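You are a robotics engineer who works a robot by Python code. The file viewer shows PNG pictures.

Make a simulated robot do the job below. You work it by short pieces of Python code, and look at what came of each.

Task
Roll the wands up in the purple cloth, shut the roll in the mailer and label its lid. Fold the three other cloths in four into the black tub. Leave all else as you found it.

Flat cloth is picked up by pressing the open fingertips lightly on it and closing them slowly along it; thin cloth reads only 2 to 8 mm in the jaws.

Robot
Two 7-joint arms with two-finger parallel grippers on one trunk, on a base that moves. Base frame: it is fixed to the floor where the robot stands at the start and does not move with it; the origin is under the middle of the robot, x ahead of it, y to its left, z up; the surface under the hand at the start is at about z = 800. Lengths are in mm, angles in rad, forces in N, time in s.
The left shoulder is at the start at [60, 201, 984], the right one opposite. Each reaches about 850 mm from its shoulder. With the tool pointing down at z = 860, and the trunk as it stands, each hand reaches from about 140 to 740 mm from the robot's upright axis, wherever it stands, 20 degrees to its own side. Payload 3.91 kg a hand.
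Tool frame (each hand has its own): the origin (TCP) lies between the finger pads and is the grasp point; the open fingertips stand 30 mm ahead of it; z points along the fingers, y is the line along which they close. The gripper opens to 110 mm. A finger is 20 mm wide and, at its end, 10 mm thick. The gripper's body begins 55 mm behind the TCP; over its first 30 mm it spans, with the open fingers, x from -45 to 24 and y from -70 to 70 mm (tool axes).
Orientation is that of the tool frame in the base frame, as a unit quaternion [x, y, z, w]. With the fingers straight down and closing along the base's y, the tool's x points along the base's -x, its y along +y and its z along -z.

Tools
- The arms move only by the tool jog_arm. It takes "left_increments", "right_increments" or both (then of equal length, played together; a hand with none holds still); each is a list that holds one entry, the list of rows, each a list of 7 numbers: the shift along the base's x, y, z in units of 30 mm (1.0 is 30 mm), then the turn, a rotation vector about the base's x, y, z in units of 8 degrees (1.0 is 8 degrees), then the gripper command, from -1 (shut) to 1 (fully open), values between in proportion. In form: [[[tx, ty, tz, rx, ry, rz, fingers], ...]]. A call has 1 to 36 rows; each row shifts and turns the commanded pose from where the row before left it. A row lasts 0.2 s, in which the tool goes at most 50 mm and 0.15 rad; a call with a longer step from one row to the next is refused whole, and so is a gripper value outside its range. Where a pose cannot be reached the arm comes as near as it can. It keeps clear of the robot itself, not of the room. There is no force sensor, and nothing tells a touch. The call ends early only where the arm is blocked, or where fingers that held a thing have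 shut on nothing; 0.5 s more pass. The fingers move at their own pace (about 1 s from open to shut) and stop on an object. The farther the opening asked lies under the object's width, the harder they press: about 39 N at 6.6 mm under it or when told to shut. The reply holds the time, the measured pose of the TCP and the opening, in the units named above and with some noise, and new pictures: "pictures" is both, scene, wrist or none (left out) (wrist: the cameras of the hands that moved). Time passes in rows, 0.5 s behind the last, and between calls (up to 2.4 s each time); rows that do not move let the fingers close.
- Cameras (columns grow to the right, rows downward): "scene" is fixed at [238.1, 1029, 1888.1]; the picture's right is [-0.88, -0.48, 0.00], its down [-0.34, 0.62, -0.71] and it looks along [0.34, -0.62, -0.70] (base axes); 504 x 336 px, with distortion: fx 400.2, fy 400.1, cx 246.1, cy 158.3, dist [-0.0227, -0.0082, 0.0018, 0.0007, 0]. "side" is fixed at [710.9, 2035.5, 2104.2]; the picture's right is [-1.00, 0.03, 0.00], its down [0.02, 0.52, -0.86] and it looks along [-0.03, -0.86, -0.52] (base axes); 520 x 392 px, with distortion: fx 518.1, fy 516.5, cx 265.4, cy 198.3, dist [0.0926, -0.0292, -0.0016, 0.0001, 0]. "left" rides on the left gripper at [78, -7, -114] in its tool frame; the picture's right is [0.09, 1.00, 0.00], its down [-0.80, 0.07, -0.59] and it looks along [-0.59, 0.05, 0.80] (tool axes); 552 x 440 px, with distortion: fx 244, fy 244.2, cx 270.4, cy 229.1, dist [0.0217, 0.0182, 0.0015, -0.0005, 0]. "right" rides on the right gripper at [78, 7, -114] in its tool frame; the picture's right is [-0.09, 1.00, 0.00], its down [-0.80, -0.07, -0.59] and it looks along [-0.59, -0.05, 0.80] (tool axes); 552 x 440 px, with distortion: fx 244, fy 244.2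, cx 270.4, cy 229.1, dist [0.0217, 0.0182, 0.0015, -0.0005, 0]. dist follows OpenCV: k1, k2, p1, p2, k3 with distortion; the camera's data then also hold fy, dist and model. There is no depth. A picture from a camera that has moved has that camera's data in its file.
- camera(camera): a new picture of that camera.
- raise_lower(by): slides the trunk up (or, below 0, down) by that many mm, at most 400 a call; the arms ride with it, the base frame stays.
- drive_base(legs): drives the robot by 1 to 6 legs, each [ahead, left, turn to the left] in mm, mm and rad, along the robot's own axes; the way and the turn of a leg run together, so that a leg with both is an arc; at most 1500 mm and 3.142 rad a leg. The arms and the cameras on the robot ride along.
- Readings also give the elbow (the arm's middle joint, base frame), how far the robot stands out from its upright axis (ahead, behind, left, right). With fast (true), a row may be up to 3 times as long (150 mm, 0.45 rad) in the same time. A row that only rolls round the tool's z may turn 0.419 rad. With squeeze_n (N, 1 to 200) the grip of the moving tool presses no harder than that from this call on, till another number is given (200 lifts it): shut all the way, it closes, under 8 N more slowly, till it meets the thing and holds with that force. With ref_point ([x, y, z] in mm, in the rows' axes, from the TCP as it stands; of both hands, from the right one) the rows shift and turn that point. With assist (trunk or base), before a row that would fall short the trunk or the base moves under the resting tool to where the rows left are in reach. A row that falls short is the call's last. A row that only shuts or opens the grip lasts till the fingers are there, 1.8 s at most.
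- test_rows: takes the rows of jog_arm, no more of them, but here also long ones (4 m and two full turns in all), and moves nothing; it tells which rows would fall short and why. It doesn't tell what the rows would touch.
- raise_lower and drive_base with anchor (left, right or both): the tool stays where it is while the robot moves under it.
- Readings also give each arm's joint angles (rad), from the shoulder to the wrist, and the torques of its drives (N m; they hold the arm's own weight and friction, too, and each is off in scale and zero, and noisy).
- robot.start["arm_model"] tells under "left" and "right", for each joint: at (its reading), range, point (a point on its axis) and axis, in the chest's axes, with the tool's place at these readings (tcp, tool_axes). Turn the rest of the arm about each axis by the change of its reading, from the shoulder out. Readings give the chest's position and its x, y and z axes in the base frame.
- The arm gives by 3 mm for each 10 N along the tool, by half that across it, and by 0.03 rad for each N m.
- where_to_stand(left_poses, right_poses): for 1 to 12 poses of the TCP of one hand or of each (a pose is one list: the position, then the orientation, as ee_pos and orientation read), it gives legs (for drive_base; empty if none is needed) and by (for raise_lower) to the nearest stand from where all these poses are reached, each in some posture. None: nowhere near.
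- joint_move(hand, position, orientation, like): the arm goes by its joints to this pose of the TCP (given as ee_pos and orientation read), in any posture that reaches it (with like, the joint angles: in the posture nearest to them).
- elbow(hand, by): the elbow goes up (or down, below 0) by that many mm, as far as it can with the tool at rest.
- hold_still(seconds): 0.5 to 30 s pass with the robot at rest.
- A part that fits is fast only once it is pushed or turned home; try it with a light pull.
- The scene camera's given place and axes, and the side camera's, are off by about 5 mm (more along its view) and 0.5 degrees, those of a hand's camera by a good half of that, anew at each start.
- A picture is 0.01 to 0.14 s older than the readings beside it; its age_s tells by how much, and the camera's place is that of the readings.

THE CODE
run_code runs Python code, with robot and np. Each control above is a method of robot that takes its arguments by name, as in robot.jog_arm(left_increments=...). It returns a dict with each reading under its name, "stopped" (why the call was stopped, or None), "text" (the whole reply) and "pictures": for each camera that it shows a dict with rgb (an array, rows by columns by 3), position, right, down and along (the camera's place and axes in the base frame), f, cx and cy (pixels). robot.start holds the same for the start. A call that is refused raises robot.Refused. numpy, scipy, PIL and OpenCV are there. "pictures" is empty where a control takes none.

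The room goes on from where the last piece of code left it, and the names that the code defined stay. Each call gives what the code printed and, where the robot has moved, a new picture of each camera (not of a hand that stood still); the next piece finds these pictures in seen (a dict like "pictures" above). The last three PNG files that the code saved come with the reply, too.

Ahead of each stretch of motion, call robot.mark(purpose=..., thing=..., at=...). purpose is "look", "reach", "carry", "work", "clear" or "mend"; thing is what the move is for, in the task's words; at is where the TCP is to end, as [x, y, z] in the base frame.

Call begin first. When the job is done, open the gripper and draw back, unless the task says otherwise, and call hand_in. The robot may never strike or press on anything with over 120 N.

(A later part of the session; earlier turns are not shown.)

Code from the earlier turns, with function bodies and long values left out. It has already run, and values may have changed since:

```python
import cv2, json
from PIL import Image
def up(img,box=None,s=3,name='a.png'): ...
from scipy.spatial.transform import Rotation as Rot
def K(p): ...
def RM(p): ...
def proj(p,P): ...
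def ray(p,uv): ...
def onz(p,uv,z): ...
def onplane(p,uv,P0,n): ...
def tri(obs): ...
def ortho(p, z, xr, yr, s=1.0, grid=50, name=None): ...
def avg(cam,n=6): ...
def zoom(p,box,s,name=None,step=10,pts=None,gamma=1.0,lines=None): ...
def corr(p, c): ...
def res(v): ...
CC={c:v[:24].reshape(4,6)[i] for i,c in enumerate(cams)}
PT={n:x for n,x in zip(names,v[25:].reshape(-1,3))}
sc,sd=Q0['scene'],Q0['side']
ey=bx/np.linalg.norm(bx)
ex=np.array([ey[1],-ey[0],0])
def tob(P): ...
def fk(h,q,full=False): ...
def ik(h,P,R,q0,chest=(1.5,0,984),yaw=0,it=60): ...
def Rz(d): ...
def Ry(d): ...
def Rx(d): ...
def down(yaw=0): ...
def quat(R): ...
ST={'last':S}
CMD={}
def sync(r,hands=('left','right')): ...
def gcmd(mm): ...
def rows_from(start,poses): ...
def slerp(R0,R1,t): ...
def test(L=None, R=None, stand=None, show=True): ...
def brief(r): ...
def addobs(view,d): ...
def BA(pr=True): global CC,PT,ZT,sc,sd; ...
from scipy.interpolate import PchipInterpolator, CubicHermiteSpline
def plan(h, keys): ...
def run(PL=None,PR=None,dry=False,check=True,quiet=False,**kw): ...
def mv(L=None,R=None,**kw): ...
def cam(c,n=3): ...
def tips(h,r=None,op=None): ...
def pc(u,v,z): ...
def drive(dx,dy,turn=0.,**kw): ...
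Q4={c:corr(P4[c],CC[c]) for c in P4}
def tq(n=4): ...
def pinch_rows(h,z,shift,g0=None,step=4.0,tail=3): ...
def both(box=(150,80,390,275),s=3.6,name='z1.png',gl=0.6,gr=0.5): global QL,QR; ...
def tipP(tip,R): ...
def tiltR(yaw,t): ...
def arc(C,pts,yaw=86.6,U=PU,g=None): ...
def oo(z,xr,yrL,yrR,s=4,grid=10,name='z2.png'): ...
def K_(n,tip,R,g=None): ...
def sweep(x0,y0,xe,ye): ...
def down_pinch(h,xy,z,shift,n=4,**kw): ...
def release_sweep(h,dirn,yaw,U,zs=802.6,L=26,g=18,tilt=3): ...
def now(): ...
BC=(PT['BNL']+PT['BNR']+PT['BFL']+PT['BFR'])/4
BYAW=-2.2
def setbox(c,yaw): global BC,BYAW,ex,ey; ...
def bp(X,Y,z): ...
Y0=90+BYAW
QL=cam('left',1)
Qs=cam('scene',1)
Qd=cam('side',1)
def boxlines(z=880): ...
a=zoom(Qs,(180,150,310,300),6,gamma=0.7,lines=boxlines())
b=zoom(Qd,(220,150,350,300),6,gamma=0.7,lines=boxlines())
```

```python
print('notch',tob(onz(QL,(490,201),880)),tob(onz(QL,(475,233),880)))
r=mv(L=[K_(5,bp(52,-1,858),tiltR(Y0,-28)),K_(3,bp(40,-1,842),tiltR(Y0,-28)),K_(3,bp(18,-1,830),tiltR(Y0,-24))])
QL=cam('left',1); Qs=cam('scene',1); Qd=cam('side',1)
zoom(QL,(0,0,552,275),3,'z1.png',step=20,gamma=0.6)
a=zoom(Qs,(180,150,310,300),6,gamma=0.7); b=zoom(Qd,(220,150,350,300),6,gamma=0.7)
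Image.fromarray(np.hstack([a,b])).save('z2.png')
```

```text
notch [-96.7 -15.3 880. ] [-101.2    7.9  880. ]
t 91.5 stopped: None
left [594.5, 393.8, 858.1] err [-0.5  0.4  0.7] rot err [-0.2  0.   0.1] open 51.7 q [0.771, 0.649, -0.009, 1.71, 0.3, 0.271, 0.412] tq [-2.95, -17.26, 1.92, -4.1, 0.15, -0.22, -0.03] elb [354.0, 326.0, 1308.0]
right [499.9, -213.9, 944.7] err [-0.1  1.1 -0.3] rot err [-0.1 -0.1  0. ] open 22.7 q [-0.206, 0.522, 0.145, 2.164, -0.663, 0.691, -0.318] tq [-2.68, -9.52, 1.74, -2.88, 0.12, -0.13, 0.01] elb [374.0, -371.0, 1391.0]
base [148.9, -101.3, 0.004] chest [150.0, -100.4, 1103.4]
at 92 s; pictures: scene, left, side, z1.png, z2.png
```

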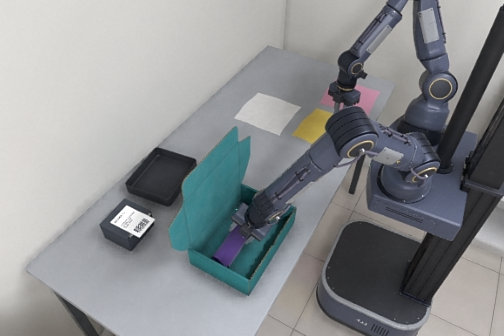

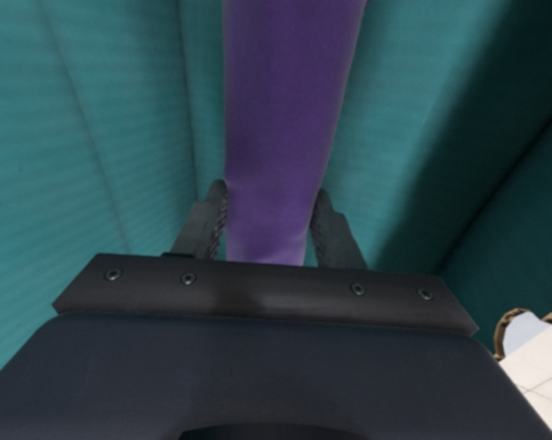

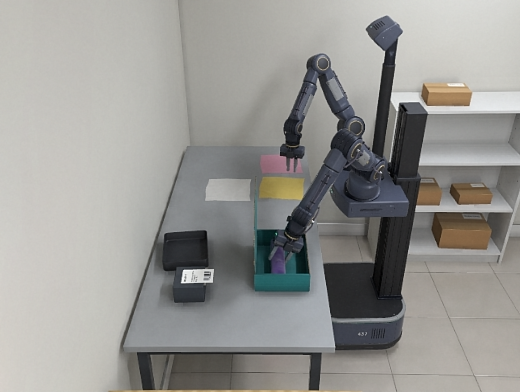

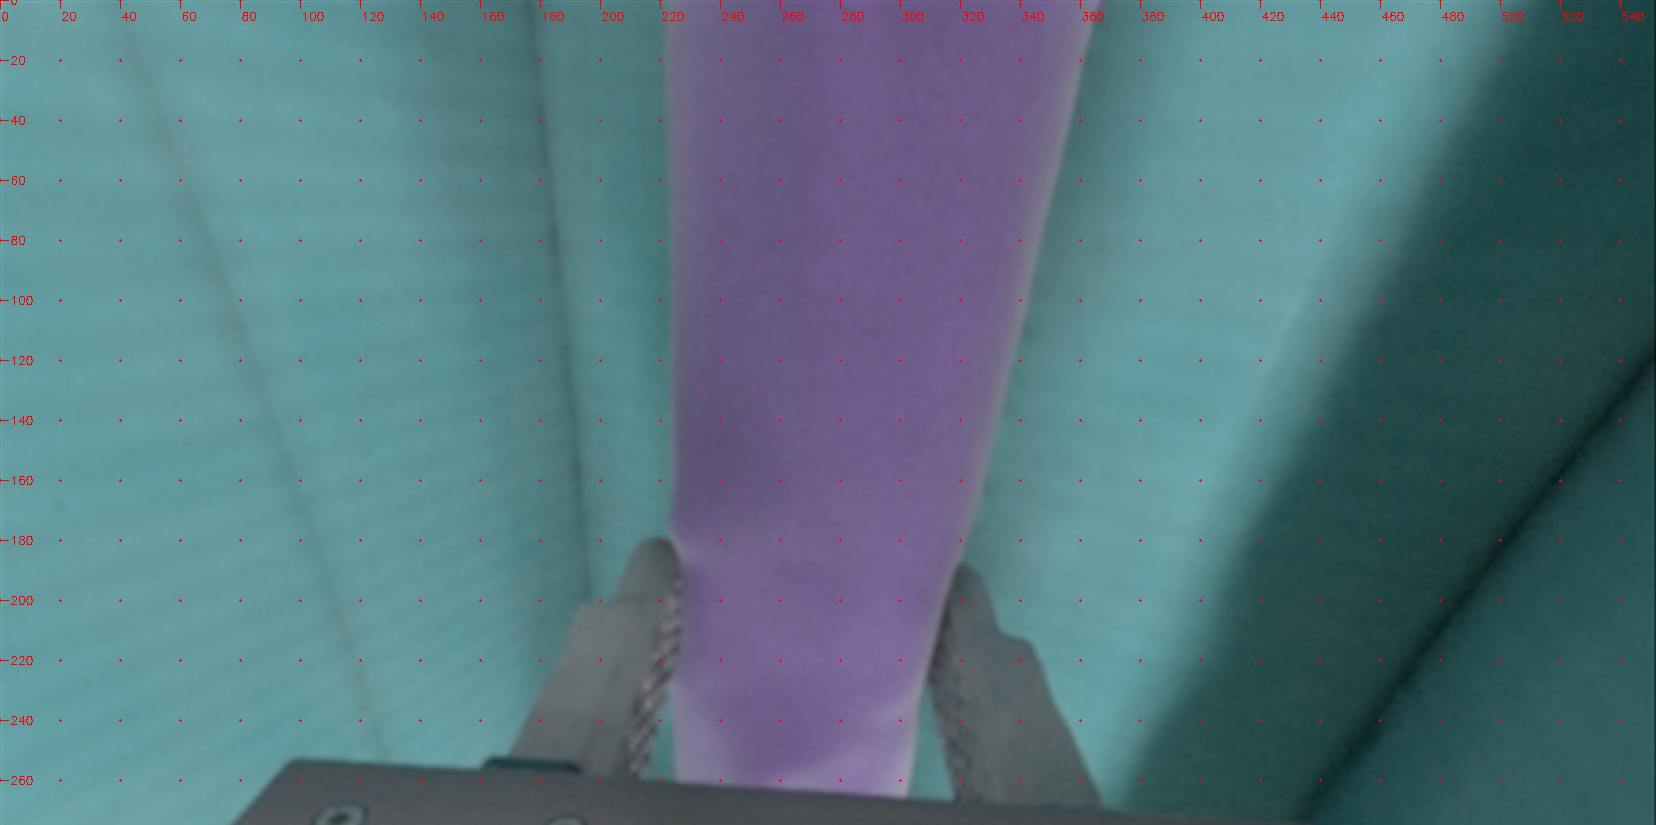

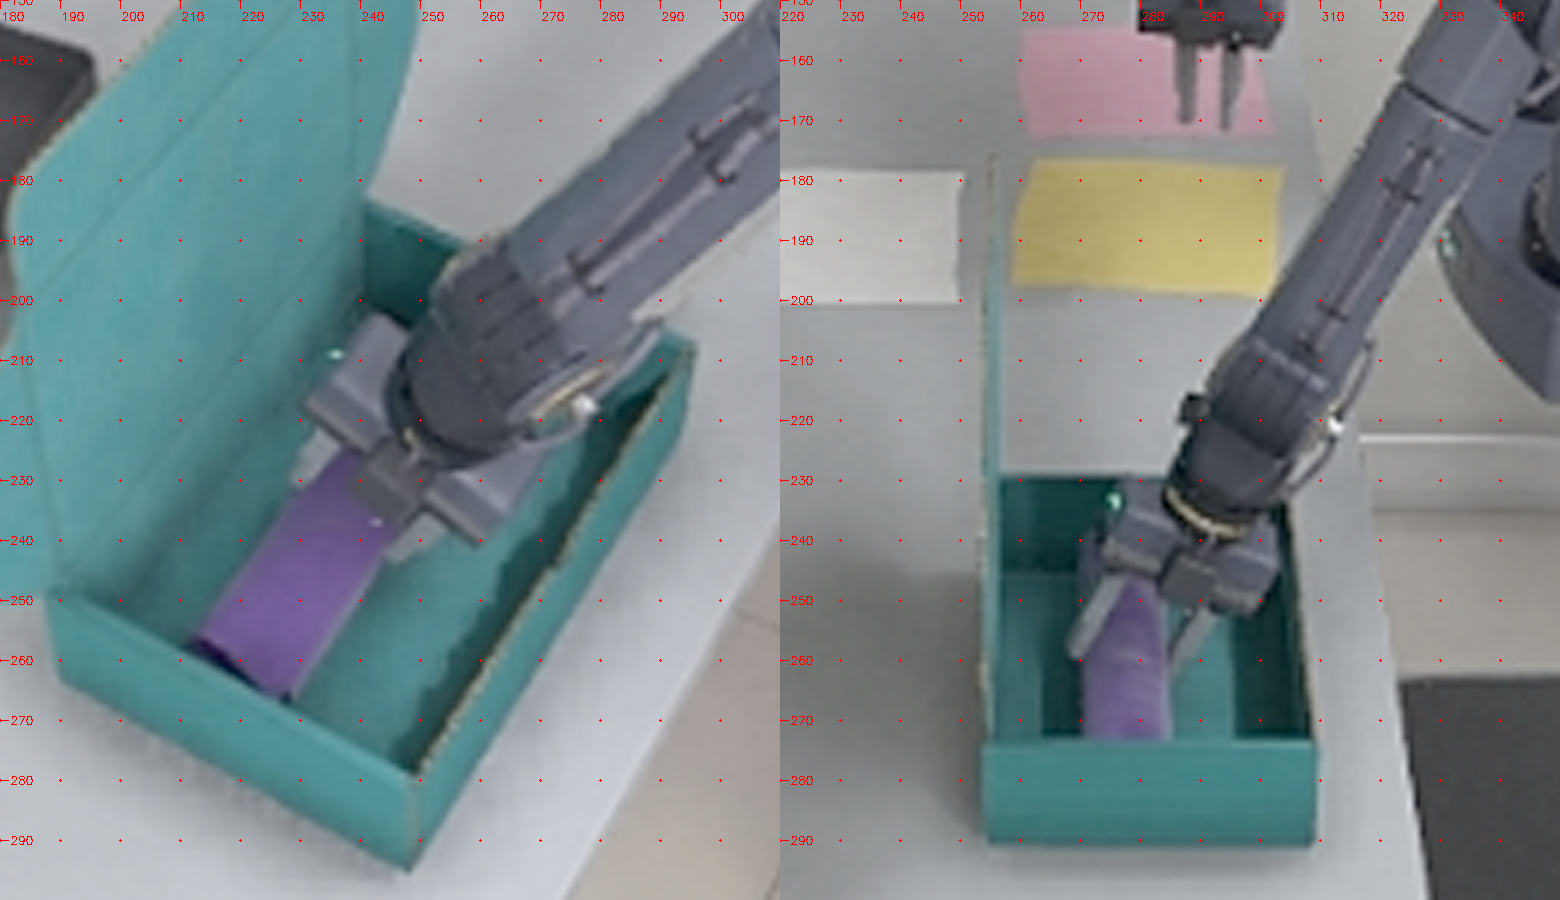

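```python
r=mv(L=[K_(3,bp(0,-1,818),tiltR(Y0,-14)),K_(2,bp(-17,-1,810.5),tiltR(Y0,-4)),K_(3,bp(-27,-1,807),tiltR(Y0,0)),(1,None,None,None),(1,None,None,68),(2,None,None,68)])
robot.mark(purpose='clear',thing='roll',at=list(bp(-40,40,990)))
r=mv(L=[(4,bp(-27,-1,890),None,68),(6,bp(-40,40,990),None,50)])
QL=cam('left',2); Qs=cam('scene',3); Qd=cam('side',3)
zoom(QL,(0,0,552,275),3,'z1.png',step=20,gamma=0.6)
a=zoom(Qs,(180,150,310,300),6,gamma=0.7); b=zoom(Qd,(220,150,350,300),6,gamma=0.7)
Image.fromarray(np.hstack([a,b])).save('z2.png')
```

```text
t 97.8 stopped: None
left [562.0, 394.3, 837.2] err [-0.3 -0.4  0.2] rot err [0.1 0.1 0.1] open 67.7 q [0.386, 0.787, -0.469, 1.56, 0.098, 0.621, 0.768] tq [-3.58, -16.74, -0.49, -3.55, 0.03, -0.05, 0.02] elb [429.0, 267.0, 1297.0]
right [499.9, -214.1, 944.6] err [-0.1  0.9 -0.4] rot err [-0.1 -0.1  0. ] open 22.7 q [-0.206, 0.522, 0.145, 2.166, -0.665, 0.691, -0.318] tq [-2.6, -9.5, 1.71, -2.73, 0.14, -0.12, 0.04] elb [374.0, -371.0, 1391.0]
base [148.9, -101.3, 0.004] chest [150.1, -100.7, 1103.4]
t 100.2 stopped: None
left [551.4, 436.3, 990.0] err [0.6 0.2 0. ] rot err [0.  0.2 0.1] open 49.7 q [0.312, 0.508, -0.559, 1.445, 0.016, 1.005, 0.747] tq [-2.53, -15.33, -0.17, -5.13, -0.03, 0.02, -0.07] elb [364.0, 249.0, 1364.0]
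right [499.9, -214.1, 944.7] err [-0.1  0.9 -0.3] rot err [-0.1 -0.1  0. ] open 22.7 q [-0.206, 0.522, 0.145, 2.164, -0.663, 0.691, -0.318] tq [-2.66, -9.62, 1.68, -2.82, 0.09, -0.14, 0.04] elb [374.0, -371.0, 1391.0]
base [148.9, -101.3, 0.004] chest [150.0, -100.6, 1103.4]
at 100 s; pictures: scene, left, side, z1.png, z2.png
```

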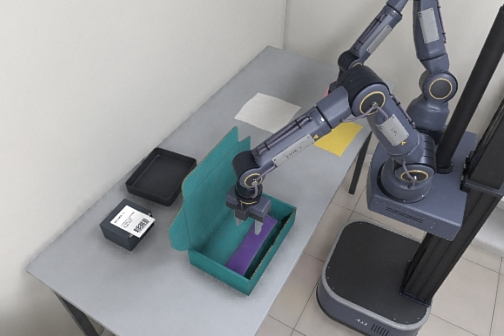

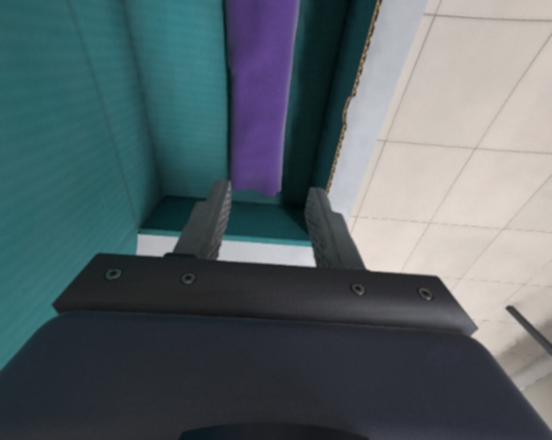

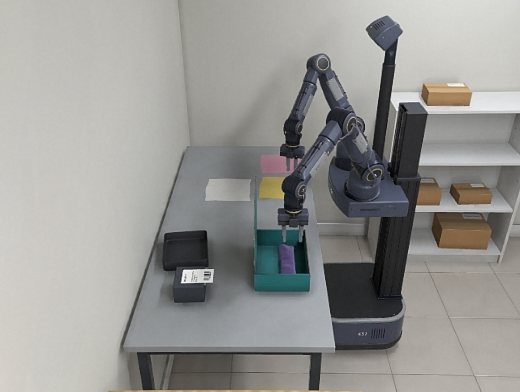

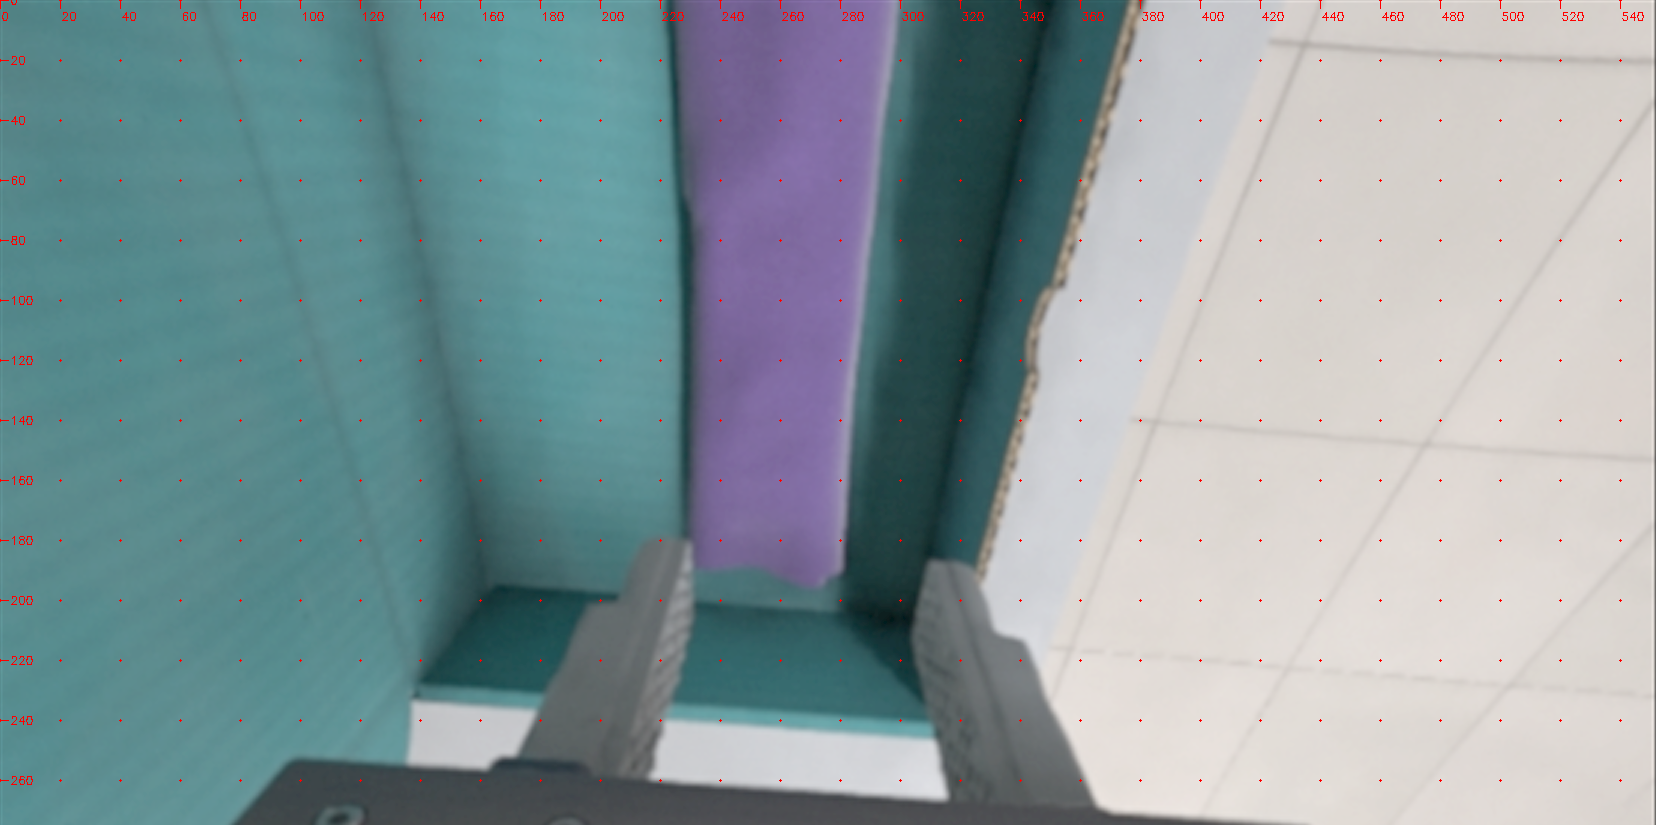

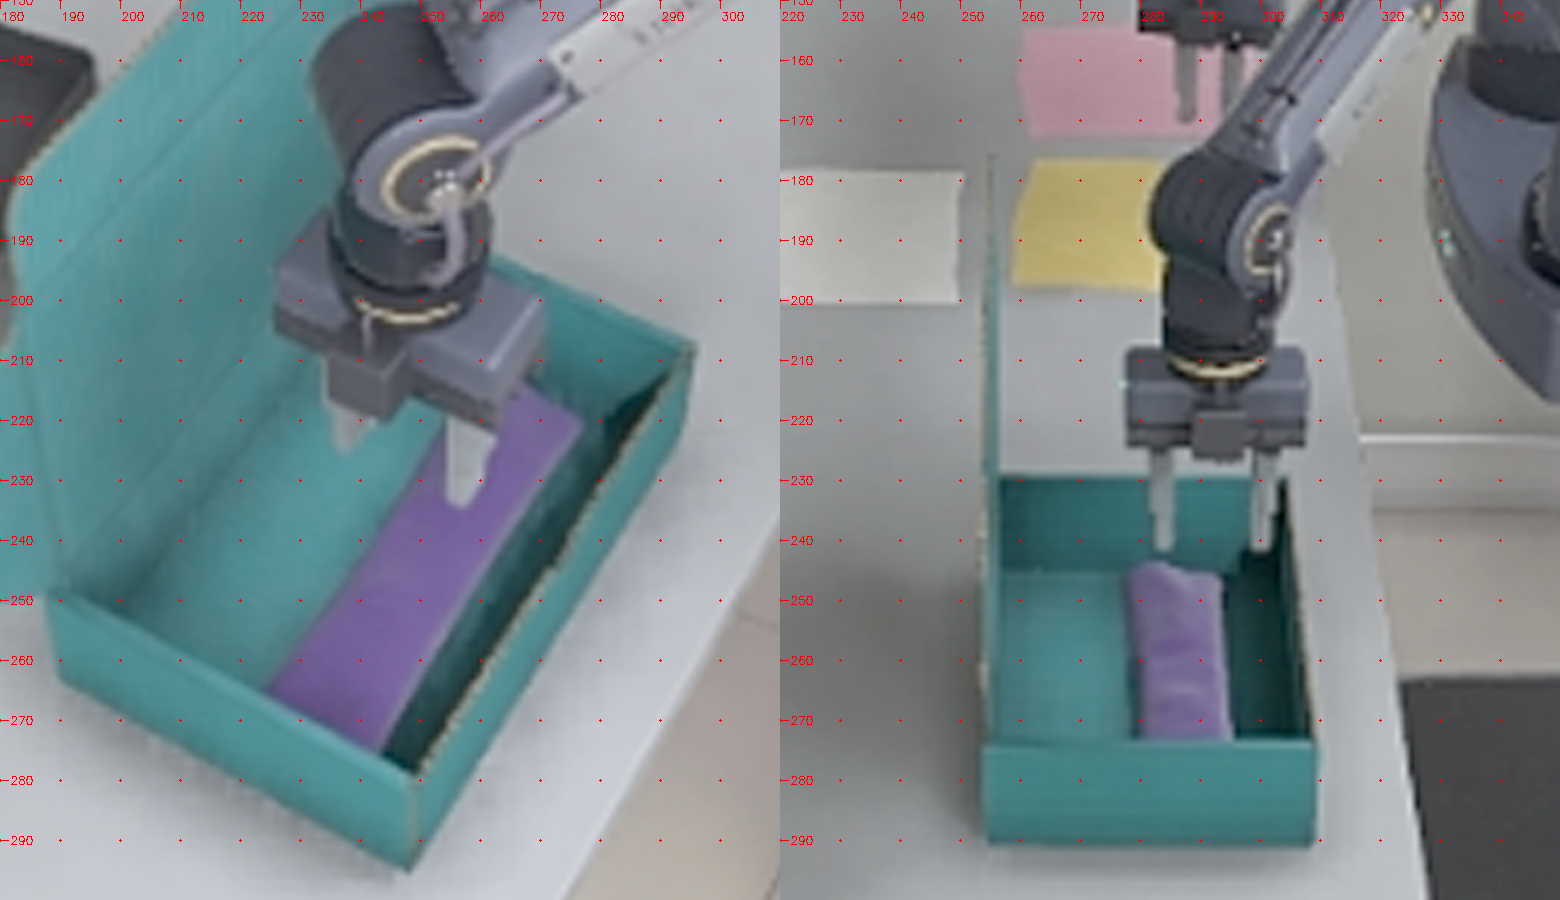

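```python
def plane_img(p,O,U,V,ur,vr,s=4,grid=10,gamma=0.7):
    # picture right = +U, up = +V
    us=np.arange(ur[0],ur[1],1/s); vs=np.arange(vr[1],vr[0],-1/s)
    VV,UU=np.meshgrid(vs,us,indexing='ij')
    u=proj(p,np.array(O)+UU[...,None]*np.array(U)+VV[...,None]*np.array(V)).astype(np.float32)
    im=cv2.remap(p['rgb'],u[...,0],u[...,1],cv2.INTER_CUBIC); im=(255*(im/255.)**gamma).astype(np.uint8)
    ov=im.copy(); gu=np.arange(np.ceil(ur[0]/grid)*grid,ur[1],grid); gv=np.arange(np.ceil(vr[0]/grid)*grid,vr[1],grid)
    for x in gu: c=int(round((x-ur[0])*s)); cv2.line(ov,(c,0),(c,im.shape[0]),(255,0,0),1)
    for y in gv: r=int(round((vr[1]-y)*s)); cv2.line(ov,(0,r),(im.shape[1],r),(255,0,0),1)
    im=cv2.addWeighted(im,0.8,ov,0.2,0)
    for x in gu: c=int(round((x-ur[0])*s)); cv2.putText(im,str(int(x)),(c+1,12),0,0.36,(255,30,30),1)
    for y in gv: r=int(round((vr[1]-y)*s)); cv2.putText(im,str(int(y)),(2,r-2),0,0.36,(255,30,30),1)
    return im
EZ=np.array([0,0,1.])
Image.fromarray(np.hstack([plane_img(QL,bp(0,0,880),ey,-ex,(-70,170),(-120,120),3.6),plane_img(QL,bp(0,0,805),ey,-ex,(-70,170),(-120,120),3.6)])).save('z1.png')
Image.fromarray(plane_img(sc,bp(100,0,0),-ey,EZ,(-230,230),(790,1170),3.4,20)).save('z2.png')
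Image.fromarray(np.hstack([plane_img(Q4['left'],bp(0,0,880),ey,-ex,(-190,-60),(-120,120),4.6),plane_img(Q4['left'],bp(0,0,800),ey,-ex,(-190,-60),(-120,120),4.6)])).save('z3.png')
QBOX=QL
```

```text
at 100 s; pictures: z1.png, z2.png, z3.png
```

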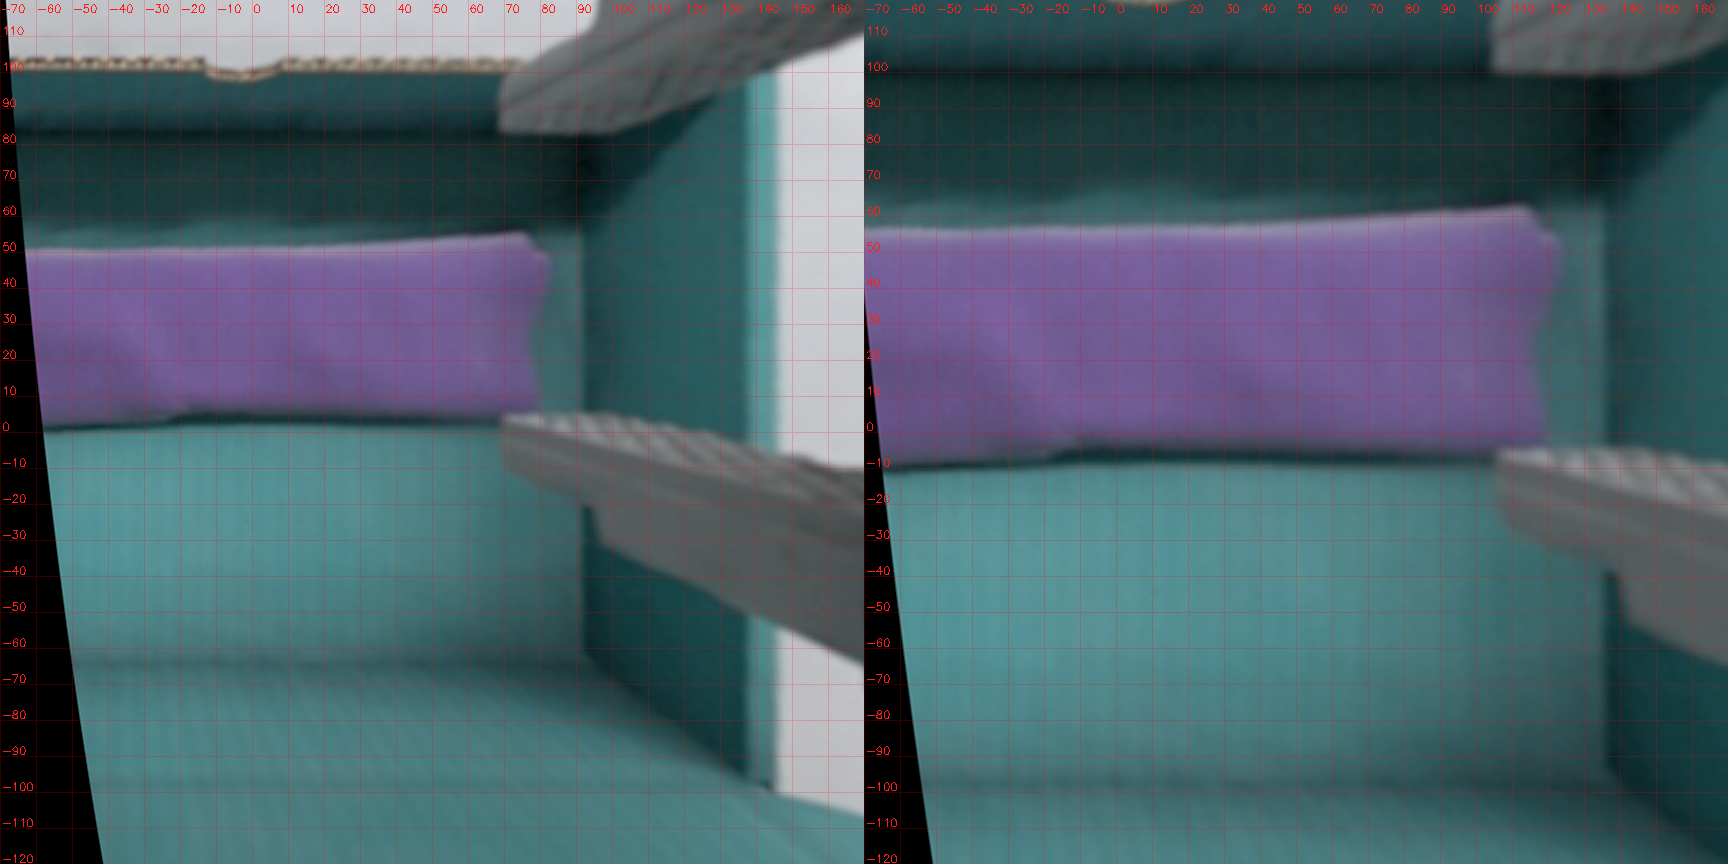

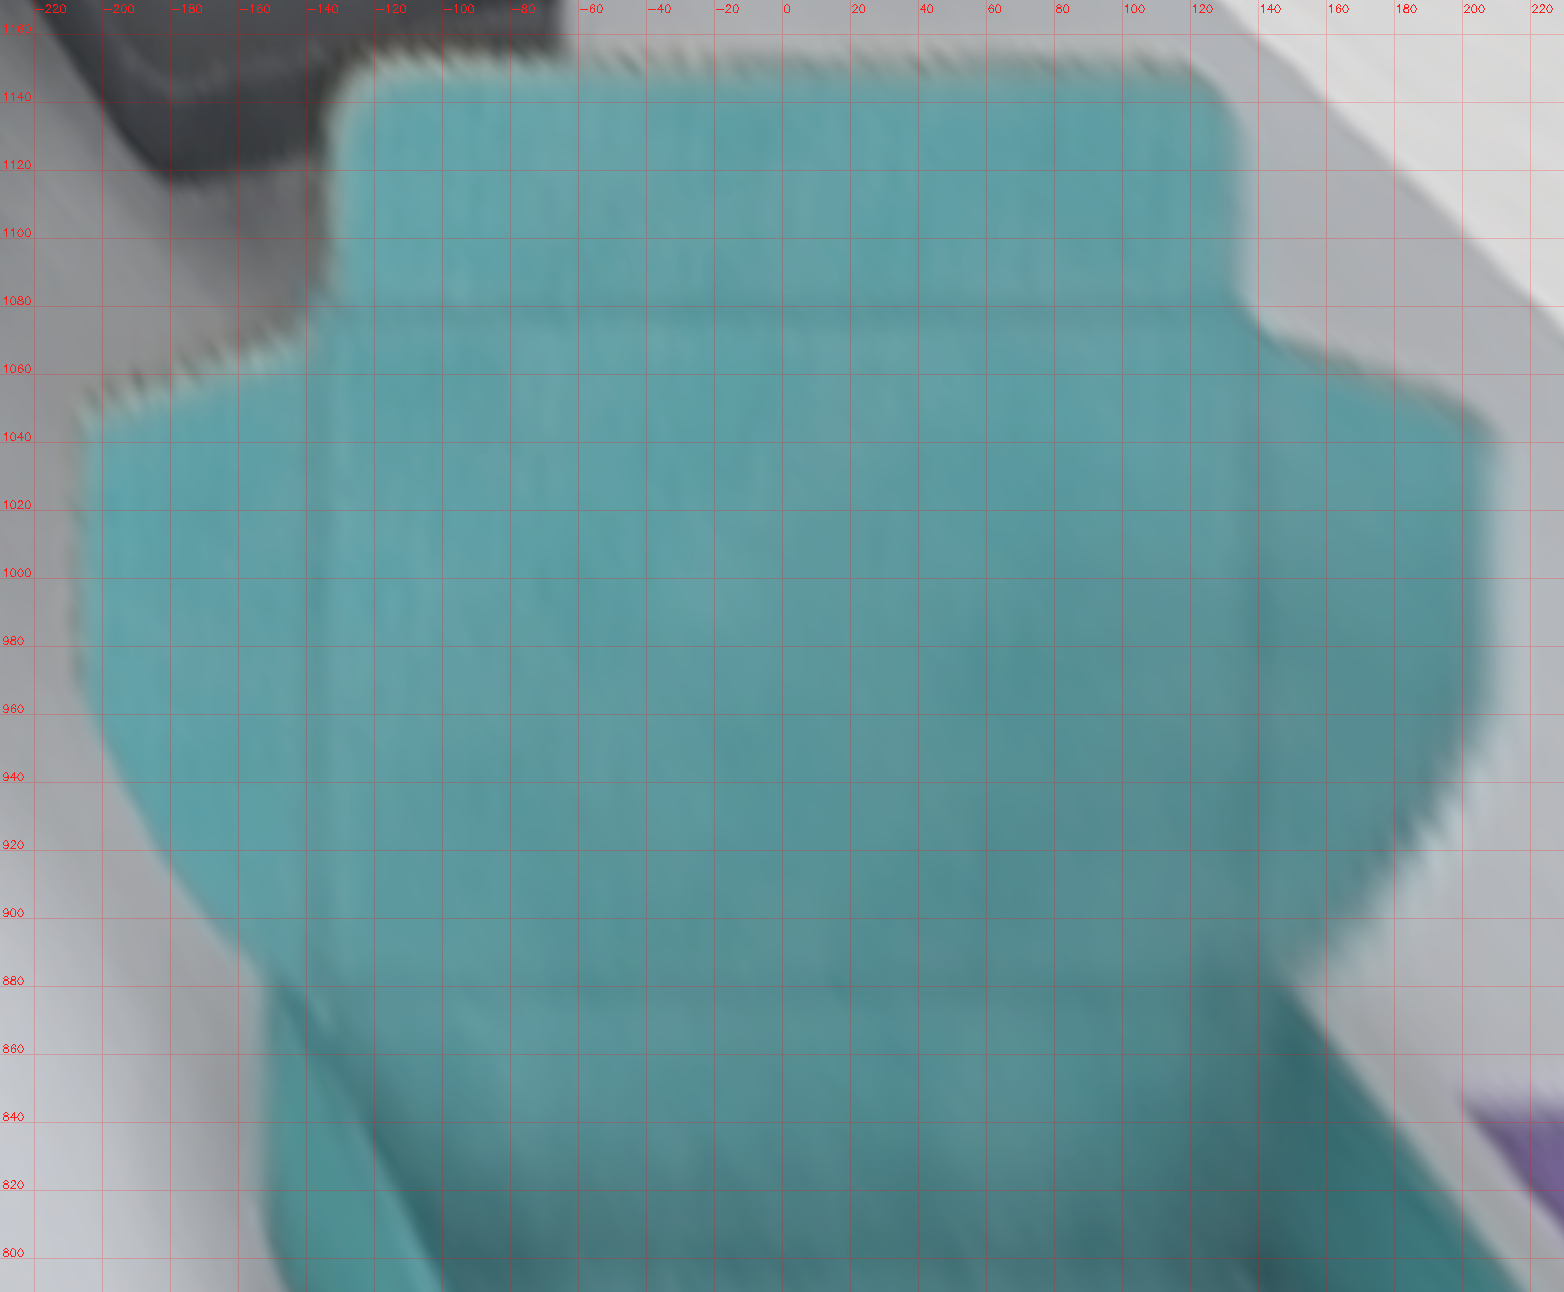

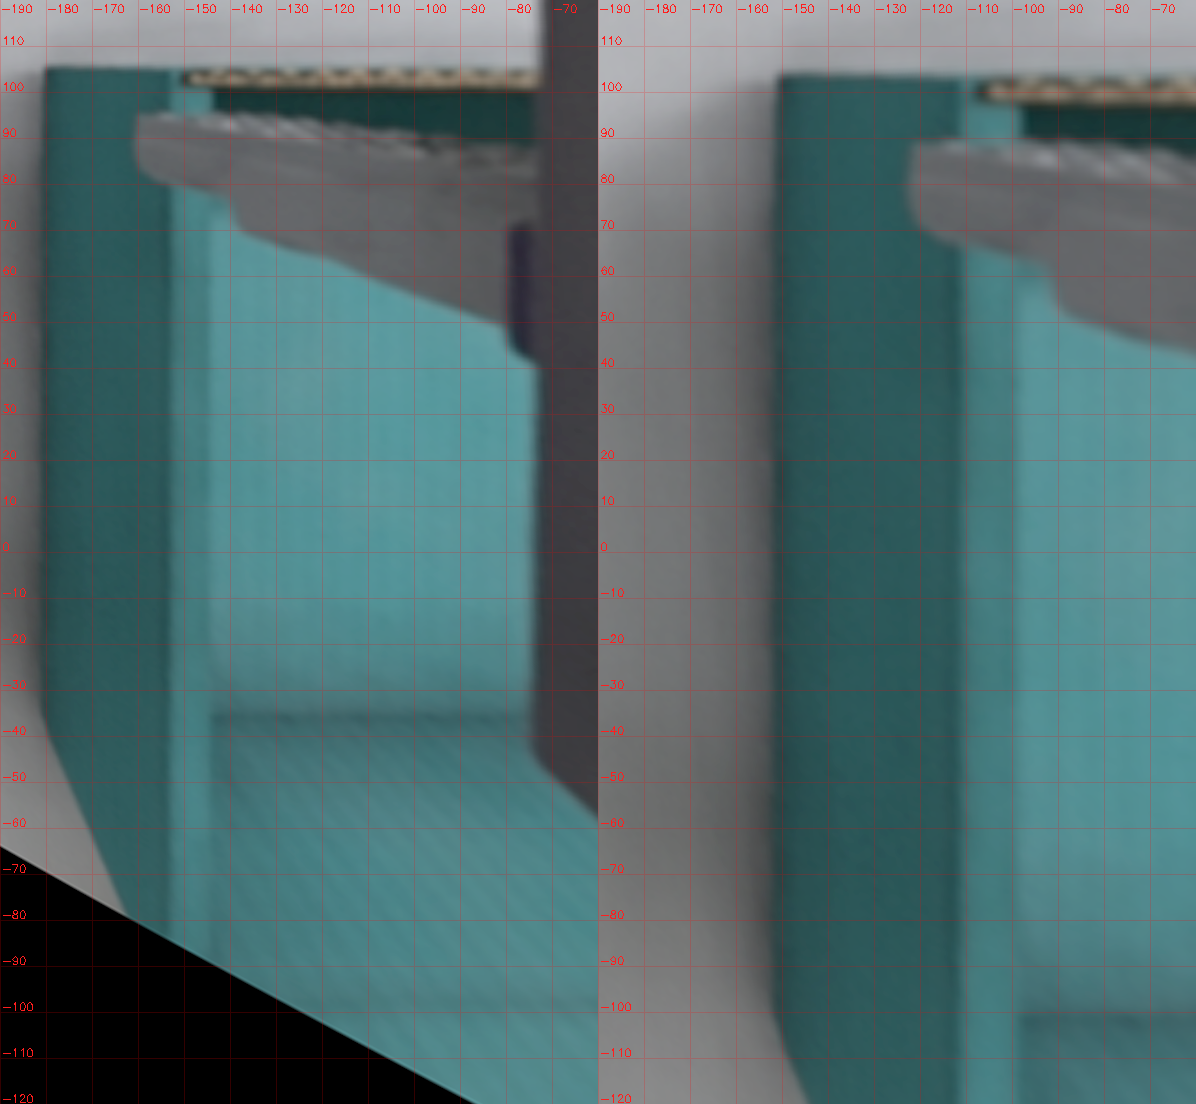

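```python
setbox(bp(-1.5,-3,0),-2.2); print(BC)
HX,HZ,LL,LW=102.,879.,199.,136.
def cs(d): return np.cos(np.radians(d)),np.sin(np.radians(d))
def lidf(phi):
    c,s=cs(phi); S_=-ex*c+EZ*s; N_=-ex*s-EZ*c   # along the lid from the hinge; inner normal
    return bp(HX,0,HZ),S_,N_
def Rfrom(z,x):
    z=np.array(z,float);z/=np.linalg.norm(z); x=np.array(x,float)-z*(z@x); x/=np.linalg.norm(x); return np.c_[x,np.cross(z,x),z]
def tuckpose(phi,beta,r,Y,camside=-1,lead=0):
    H,S_,N_=lidf(phi); c,s=cs(beta); T=S_*c+N_*s
    c,s=cs(beta+lead); T2=S_*c+N_*s
    R=Rfrom(-T2,ey*camside); return tipP(H+S_*LL+ey*Y+T*r,R),R
def flappose(side,phi,th,s=140,r=45,diag=35,back=0):
    H,S_,N_=lidf(phi); c,sn=cs(th); Rr=side*ey*c+N_*sn; cd,sd_=cs(diag)
    D=S_*cd+Rr*sd_; R=Rfrom(-D,Rr)
    return tipP(H+side*ey*LW+S_*s+Rr*r+D*back,R),R
def lidlines(phi,beta,thL,thR):
    H,S_,N_=lidf(phi); out=[[H-ey*LW,H+ey*LW,H+ey*LW+S_*LL,H-ey*LW+S_*LL,H-ey*LW]]
    c,s=cs(beta); T=S_*c+N_*s; C=H+S_*LL
    out.append([C+ey*y+T*r for y,r in[(133,0),(133,52),(128,65),(115,70),(-115,70),(-128,65),(-133,52),(-133,0)]])
    for side,th in((1,thL),(-1,thR)):
        c,s=cs(th); Rr=side*ey*c+N_*s
        out.append([H+side*ey*LW+S_*a+Rr*b for a,b in[(193,0),(166,72),(90,72),(70,66),(35,44),(4,13),(4,0)]])
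    return out
cur=np.array(ST['last']['chest position'])
for st in [(30,391,1104),(60,391,1104),(45,391,1044)]:
    off=np.array(st)-cur; print('--- stand',st)
    seqL=[flappose(1,90,0,back=60),flappose(1,90,0),flappose(1,90,45),flappose(1,90,93),flappose(1,70,93),flappose(1,50,93),flappose(1,35,93),flappose(1,35,93,back=45)]
    seqR=[flappose(-1,90,0,back=60),flappose(-1,90,0),flappose(-1,90,45),flappose(-1,90,93),flappose(-1,70,93),flappose(-1,50,93),flappose(-1,35,93),flappose(-1,35,93,back=45)]
    r=test(L=[(np.array([480,600,1150]),down(0))]+seqL,R=[(np.array([480,200,1150]),down(0))]+seqR,stand=off)
    r=test(L=[tuckpose(90,0,85,50,lead=20),tuckpose(90,0,32,50,lead=20),tuckpose(90,40,30,50),tuckpose(95,90,30,50),tuckpose(98,125,30,50),tuckpose(98,125,85,50)],stand=off)
    r=test(R=[tuckpose(90,0,85,-50,lead=20),tuckpose(90,0,32,-50,lead=20),tuckpose(90,40,30,-50),tuckpose(95,90,30,-50),tuckpose(98,125,30,-50),tuckpose(98,125,85,-50)],stand=off)
```

```text
[587.66368712 391.69537735   0.        ]
--- stand (30, 391, 1104)
every row is in reach
every row is in reach
every row is in reach
--- stand (60, 391, 1104)
left hand would fall short: row 9 (row 9: the arm would meet the other arm; short by 24.0 mm and 0.0 rad; the last pose is in reach with the trunk moved by -50.0 mm; with assist the robot looks for a place from which the rows are in reach)
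right hand would fall short: row 9 (row 9: the arm would meet the other arm; short by 13.0 mm and 0.0 rad; the last pose is in reach with the trunk moved by -50.0 mm; with assist the robot looks for a place from which the rows are in reach)
every row is in reach
every row is in reach
--- stand (45, 391, 1044)
left hand would fall short: row 2, 8, 9 (row 2: the arm is stretched; short by 4.0 mm and 0.035 rad; another posture of the arm reaches the last pose; with assist the robot looks for a place from which the rows are in reach)
every row is in reach
every row is in reach
at 100 s; pictures: scene, side
```

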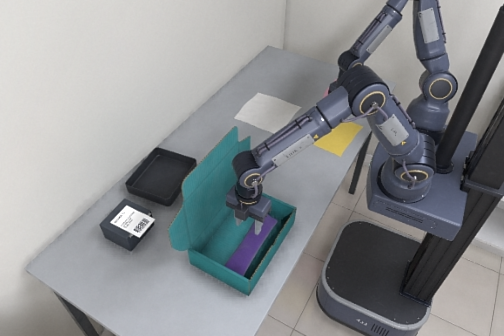

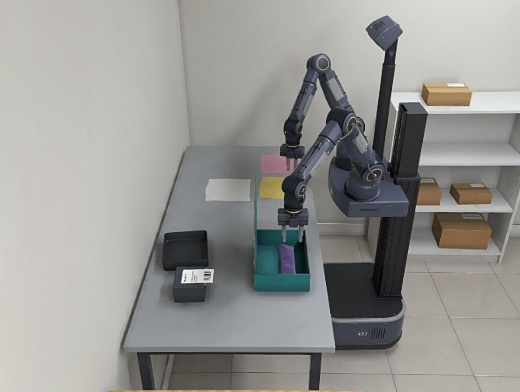

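```python
robot.mark(purpose='reach',thing='mailer',at=list(tuckpose(90,0,32,-50,lead=20)[0]))
d=np.array([30,391,0])-np.array([150,-100.6,0])
r=mv(L=[(8,[548,290,1075],down(5),30),(9,np.array([450,640,1130])-d,down(-80),26)],R=[(17,np.array([480,325,1200])-d,tiltR(Y0,-15),26)])
r=drive(d[0],d[1])
```

```text
left rows 17 max step 28.0 0.24
Traceback (most recent call last):
  File "code41", line 4, in <module>
    r=mv(L=[(8,[548,290,1075],down(5),30),(9,np.array([450,640,1130])-d,down(-80),26)],R=[(17,np.array([480,325,1200])-d,tiltR(Y0,-15),26)])
  File "code12", line 40, in mv
    def mv(L=None,R=None,**kw): return run(plan('left',L) if L else None,plan('right',R) if R else None,**kw)
                                       ~~~^^^^^^^^^^^^^^^^^^^^^^^^^^^^^^^^^^^^^^^^^^^^^^^^^^^^^^^^^^^^^^^^^^^
  File "code12", line 22, in run
    if not dry: assert ms<=49.9 and mr<=0.1499
                       ^^^^^^^^^^^^^^^^^^^^^^^
AssertionError
at 100 s; pictures: none, as the robot has not moved
```

```python
from scipy.spatial.transform import RotationSpline
def geo(start,wps,vmax=36.,wmax=0.13):
    Ps=[np.array(start[0],float)];Rs=[start[1]];Gs=[start[2]]
    for w in wps:
        Ps.append(np.array(w[0],float) if w[0] is not None else Ps[-1]);Rs.append(w[1] if w[1] is not None else Rs[-1]);Gs.append(w[2] if len(w)>2 and w[2] is not None else Gs[-1])
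    T=[0]; rv=[np.zeros(3)]
    for i in range(1,len(Ps)):
        dr=Rot.from_matrix(Rs[i]@Rs[i-1].T).as_rotvec(); rv.append(rv[-1]+dr)
        T.append(T[-1]+max(np.linalg.norm(Ps[i]-Ps[i-1])/vmax,np.linalg.norm(dr)/wmax,0.05))
    T=np.array(T); t=np.linspace(0,T[-1],400)
    P=PchipInterpolator(T,np.array(Ps))(t)
    from scipy.spatial.transform import Slerp
    RR=Slerp(T,Rot.from_matrix(np.array(Rs)))(t); G=np.interp(t,T,Gs)
    ds=np.maximum(np.linalg.norm(np.diff(P,axis=0),axis=1)/vmax,(RR[1:]*RR[:-1].inv()).magnitude()/wmax)+1e-9
    return np.r_[0,np.cumsum(ds)],P,RR,G
def trap(n,a=3):
    a=min(a,n/2); t=np.linspace(0,n,2001); v=np.minimum(1,np.minimum(t,n-t)/a); s=np.r_[0,np.cumsum((v[1:]+v[:-1])/2)]; s/=s[-1]
    return np.interp(np.arange(1,n+1),t,s)
def sample(g,n,a=3):
    s,P,RR,G=g; u=trap(n,a)*s[-1]; u=np.minimum(u,s[-1])
    from scipy.spatial.transform import Slerp
    Rm=Slerp(s,RR)(u).as_matrix()
    return [(np.array([np.interp(x,s,P[:,k]) for k in range(3)]),Rm[i],float(np.interp(x,s,G))) for i,x in enumerate(u)]
def gl(L=None,R=None,vmax=36.,wmax=0.13,a=3,starts=None):
    gs={h:geo((starts or CMD)[h],w,vmax,wmax) for h,w in(('left',L),('right',R)) if w}
    n=int(np.ceil(max(g[0][-1] for g in gs.values())+a))
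    return [sample(gs[h],n,a) if h in gs else None for h in('left','right')]
def go(L=None,R=None,vmax=36.,wmax=0.13,a=3,**kw):
    pl,pr=gl(L,R,vmax,wmax,a); return run(pl,pr,**kw)
robot.mark(purpose='reach',thing='mailer',at=list(tuckpose(90,0,32,-50,lead=20)[0]))
r=go(L=[([548,290,1075],down(5),30),(np.array([450,640,1130])-d,down(-80),26)],R=[(np.array([480,325,1200])-d,tiltR(Y0,-15),26)],wmax=0.145)
if r: r=drive(d[0],d[1])
```

```text
t 106.0 stopped: None
left [570.0, 148.5, 1130.4] err [0.  0.1 0.4] rot err [-0.   0.2 -0. ] open 25.7 q [-0.082, 0.195, 0.017, 1.689, -0.365, 1.309, -1.194] tq [-2.43, -9.58, 1.8, -5.74, 0.02, -0.02, 0.0] elb [273.0, 209.0, 1417.0]
right [600.3, -166.5, 1199.1] err [ 0.3  0.1 -0.9] rot err [-0.1  0.3  0.1] open 25.7 q [-0.342, 0.347, 0.339, 1.531, -0.571, 1.335, -0.763] tq [-2.39, -9.53, 2.09, -5.4, -0.03, -0.27, -0.02] elb [317.0, -376.0, 1415.0]
base [148.9, -101.3, 0.004] chest [149.8, -101.1, 1103.4]
t 109.0 stopped: None
left [451.0, 631.6, 1130.0] err [0. 0. 0.] rot err [0. 0. 0.] open 25.7 q [-0.08, 0.197, 0.017, 1.689, -0.365, 1.309, -1.194] tq [-2.19, -9.78, 1.56, -5.63, 0.04, -0.11, -0.03] elb [154.0, 693.0, 1417.0]
right [481.0, 316.0, 1198.5] err [0. 0. 0.] rot err [0. 0. 0.] open 25.7 q [-0.34, 0.346, 0.339, 1.532, -0.571, 1.333, -0.764] tq [-3.2, -8.71, 2.5, -5.98, -0.16, -0.28, 0.04] elb [197.0, 108.0, 1415.0]
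base [28.6, 382.2, 0.002] chest [30.2, 382.3, 1103.4]
at 109 s; pictures: scene, right, left, side
```

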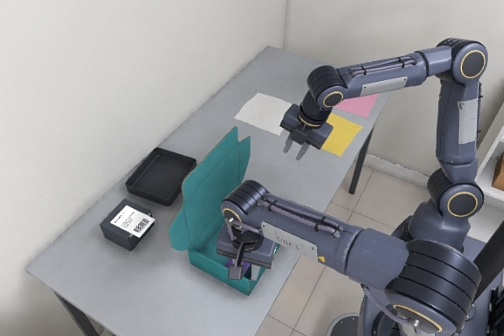

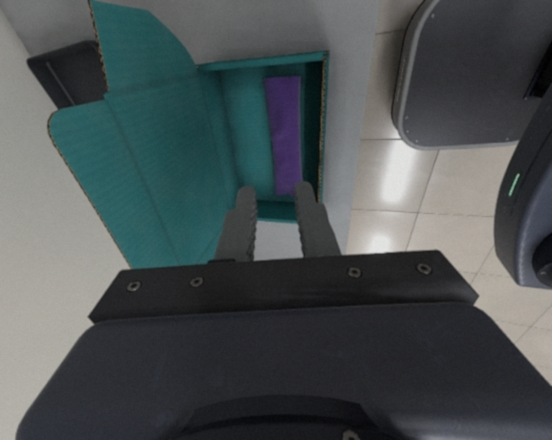

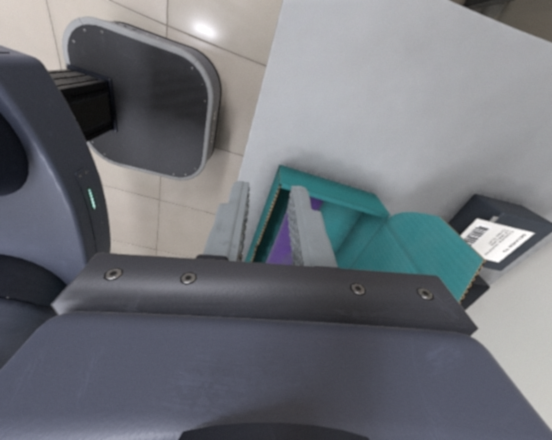

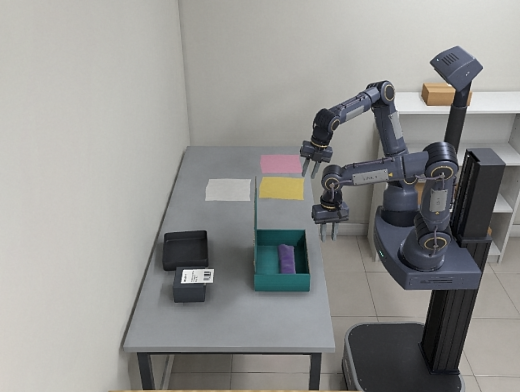

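```python
def boxlines(z=879):
    return [[bp(-102.5,-149,z),bp(102.5,-149,z),bp(102.5,149,z),bp(-102.5,149,z),bp(-102.5,-149,z)],[bp(-99.5,-140.5,z),bp(99,-140.5,z),bp(99,140.5,z),bp(-99.5,140.5,z),bp(-99.5,-140.5,z)]]
P6={c:avg(c,3) for c in('left','right')}; QL,QR=corr(P6['left'],CC['left']),corr(P6['right'],CC['right'])
M=boxlines()+lidlines(90,0,0,0)
zoom(QR,(20,0,350,280),4.6,'z1.png',step=20,gamma=0.55,lines=M)
zoom(QL,(230,140,552,320),5,'z2.png',step=20,gamma=0.7,lines=M);
```

```text
at 109 s; pictures: z1.png, z2.png
```

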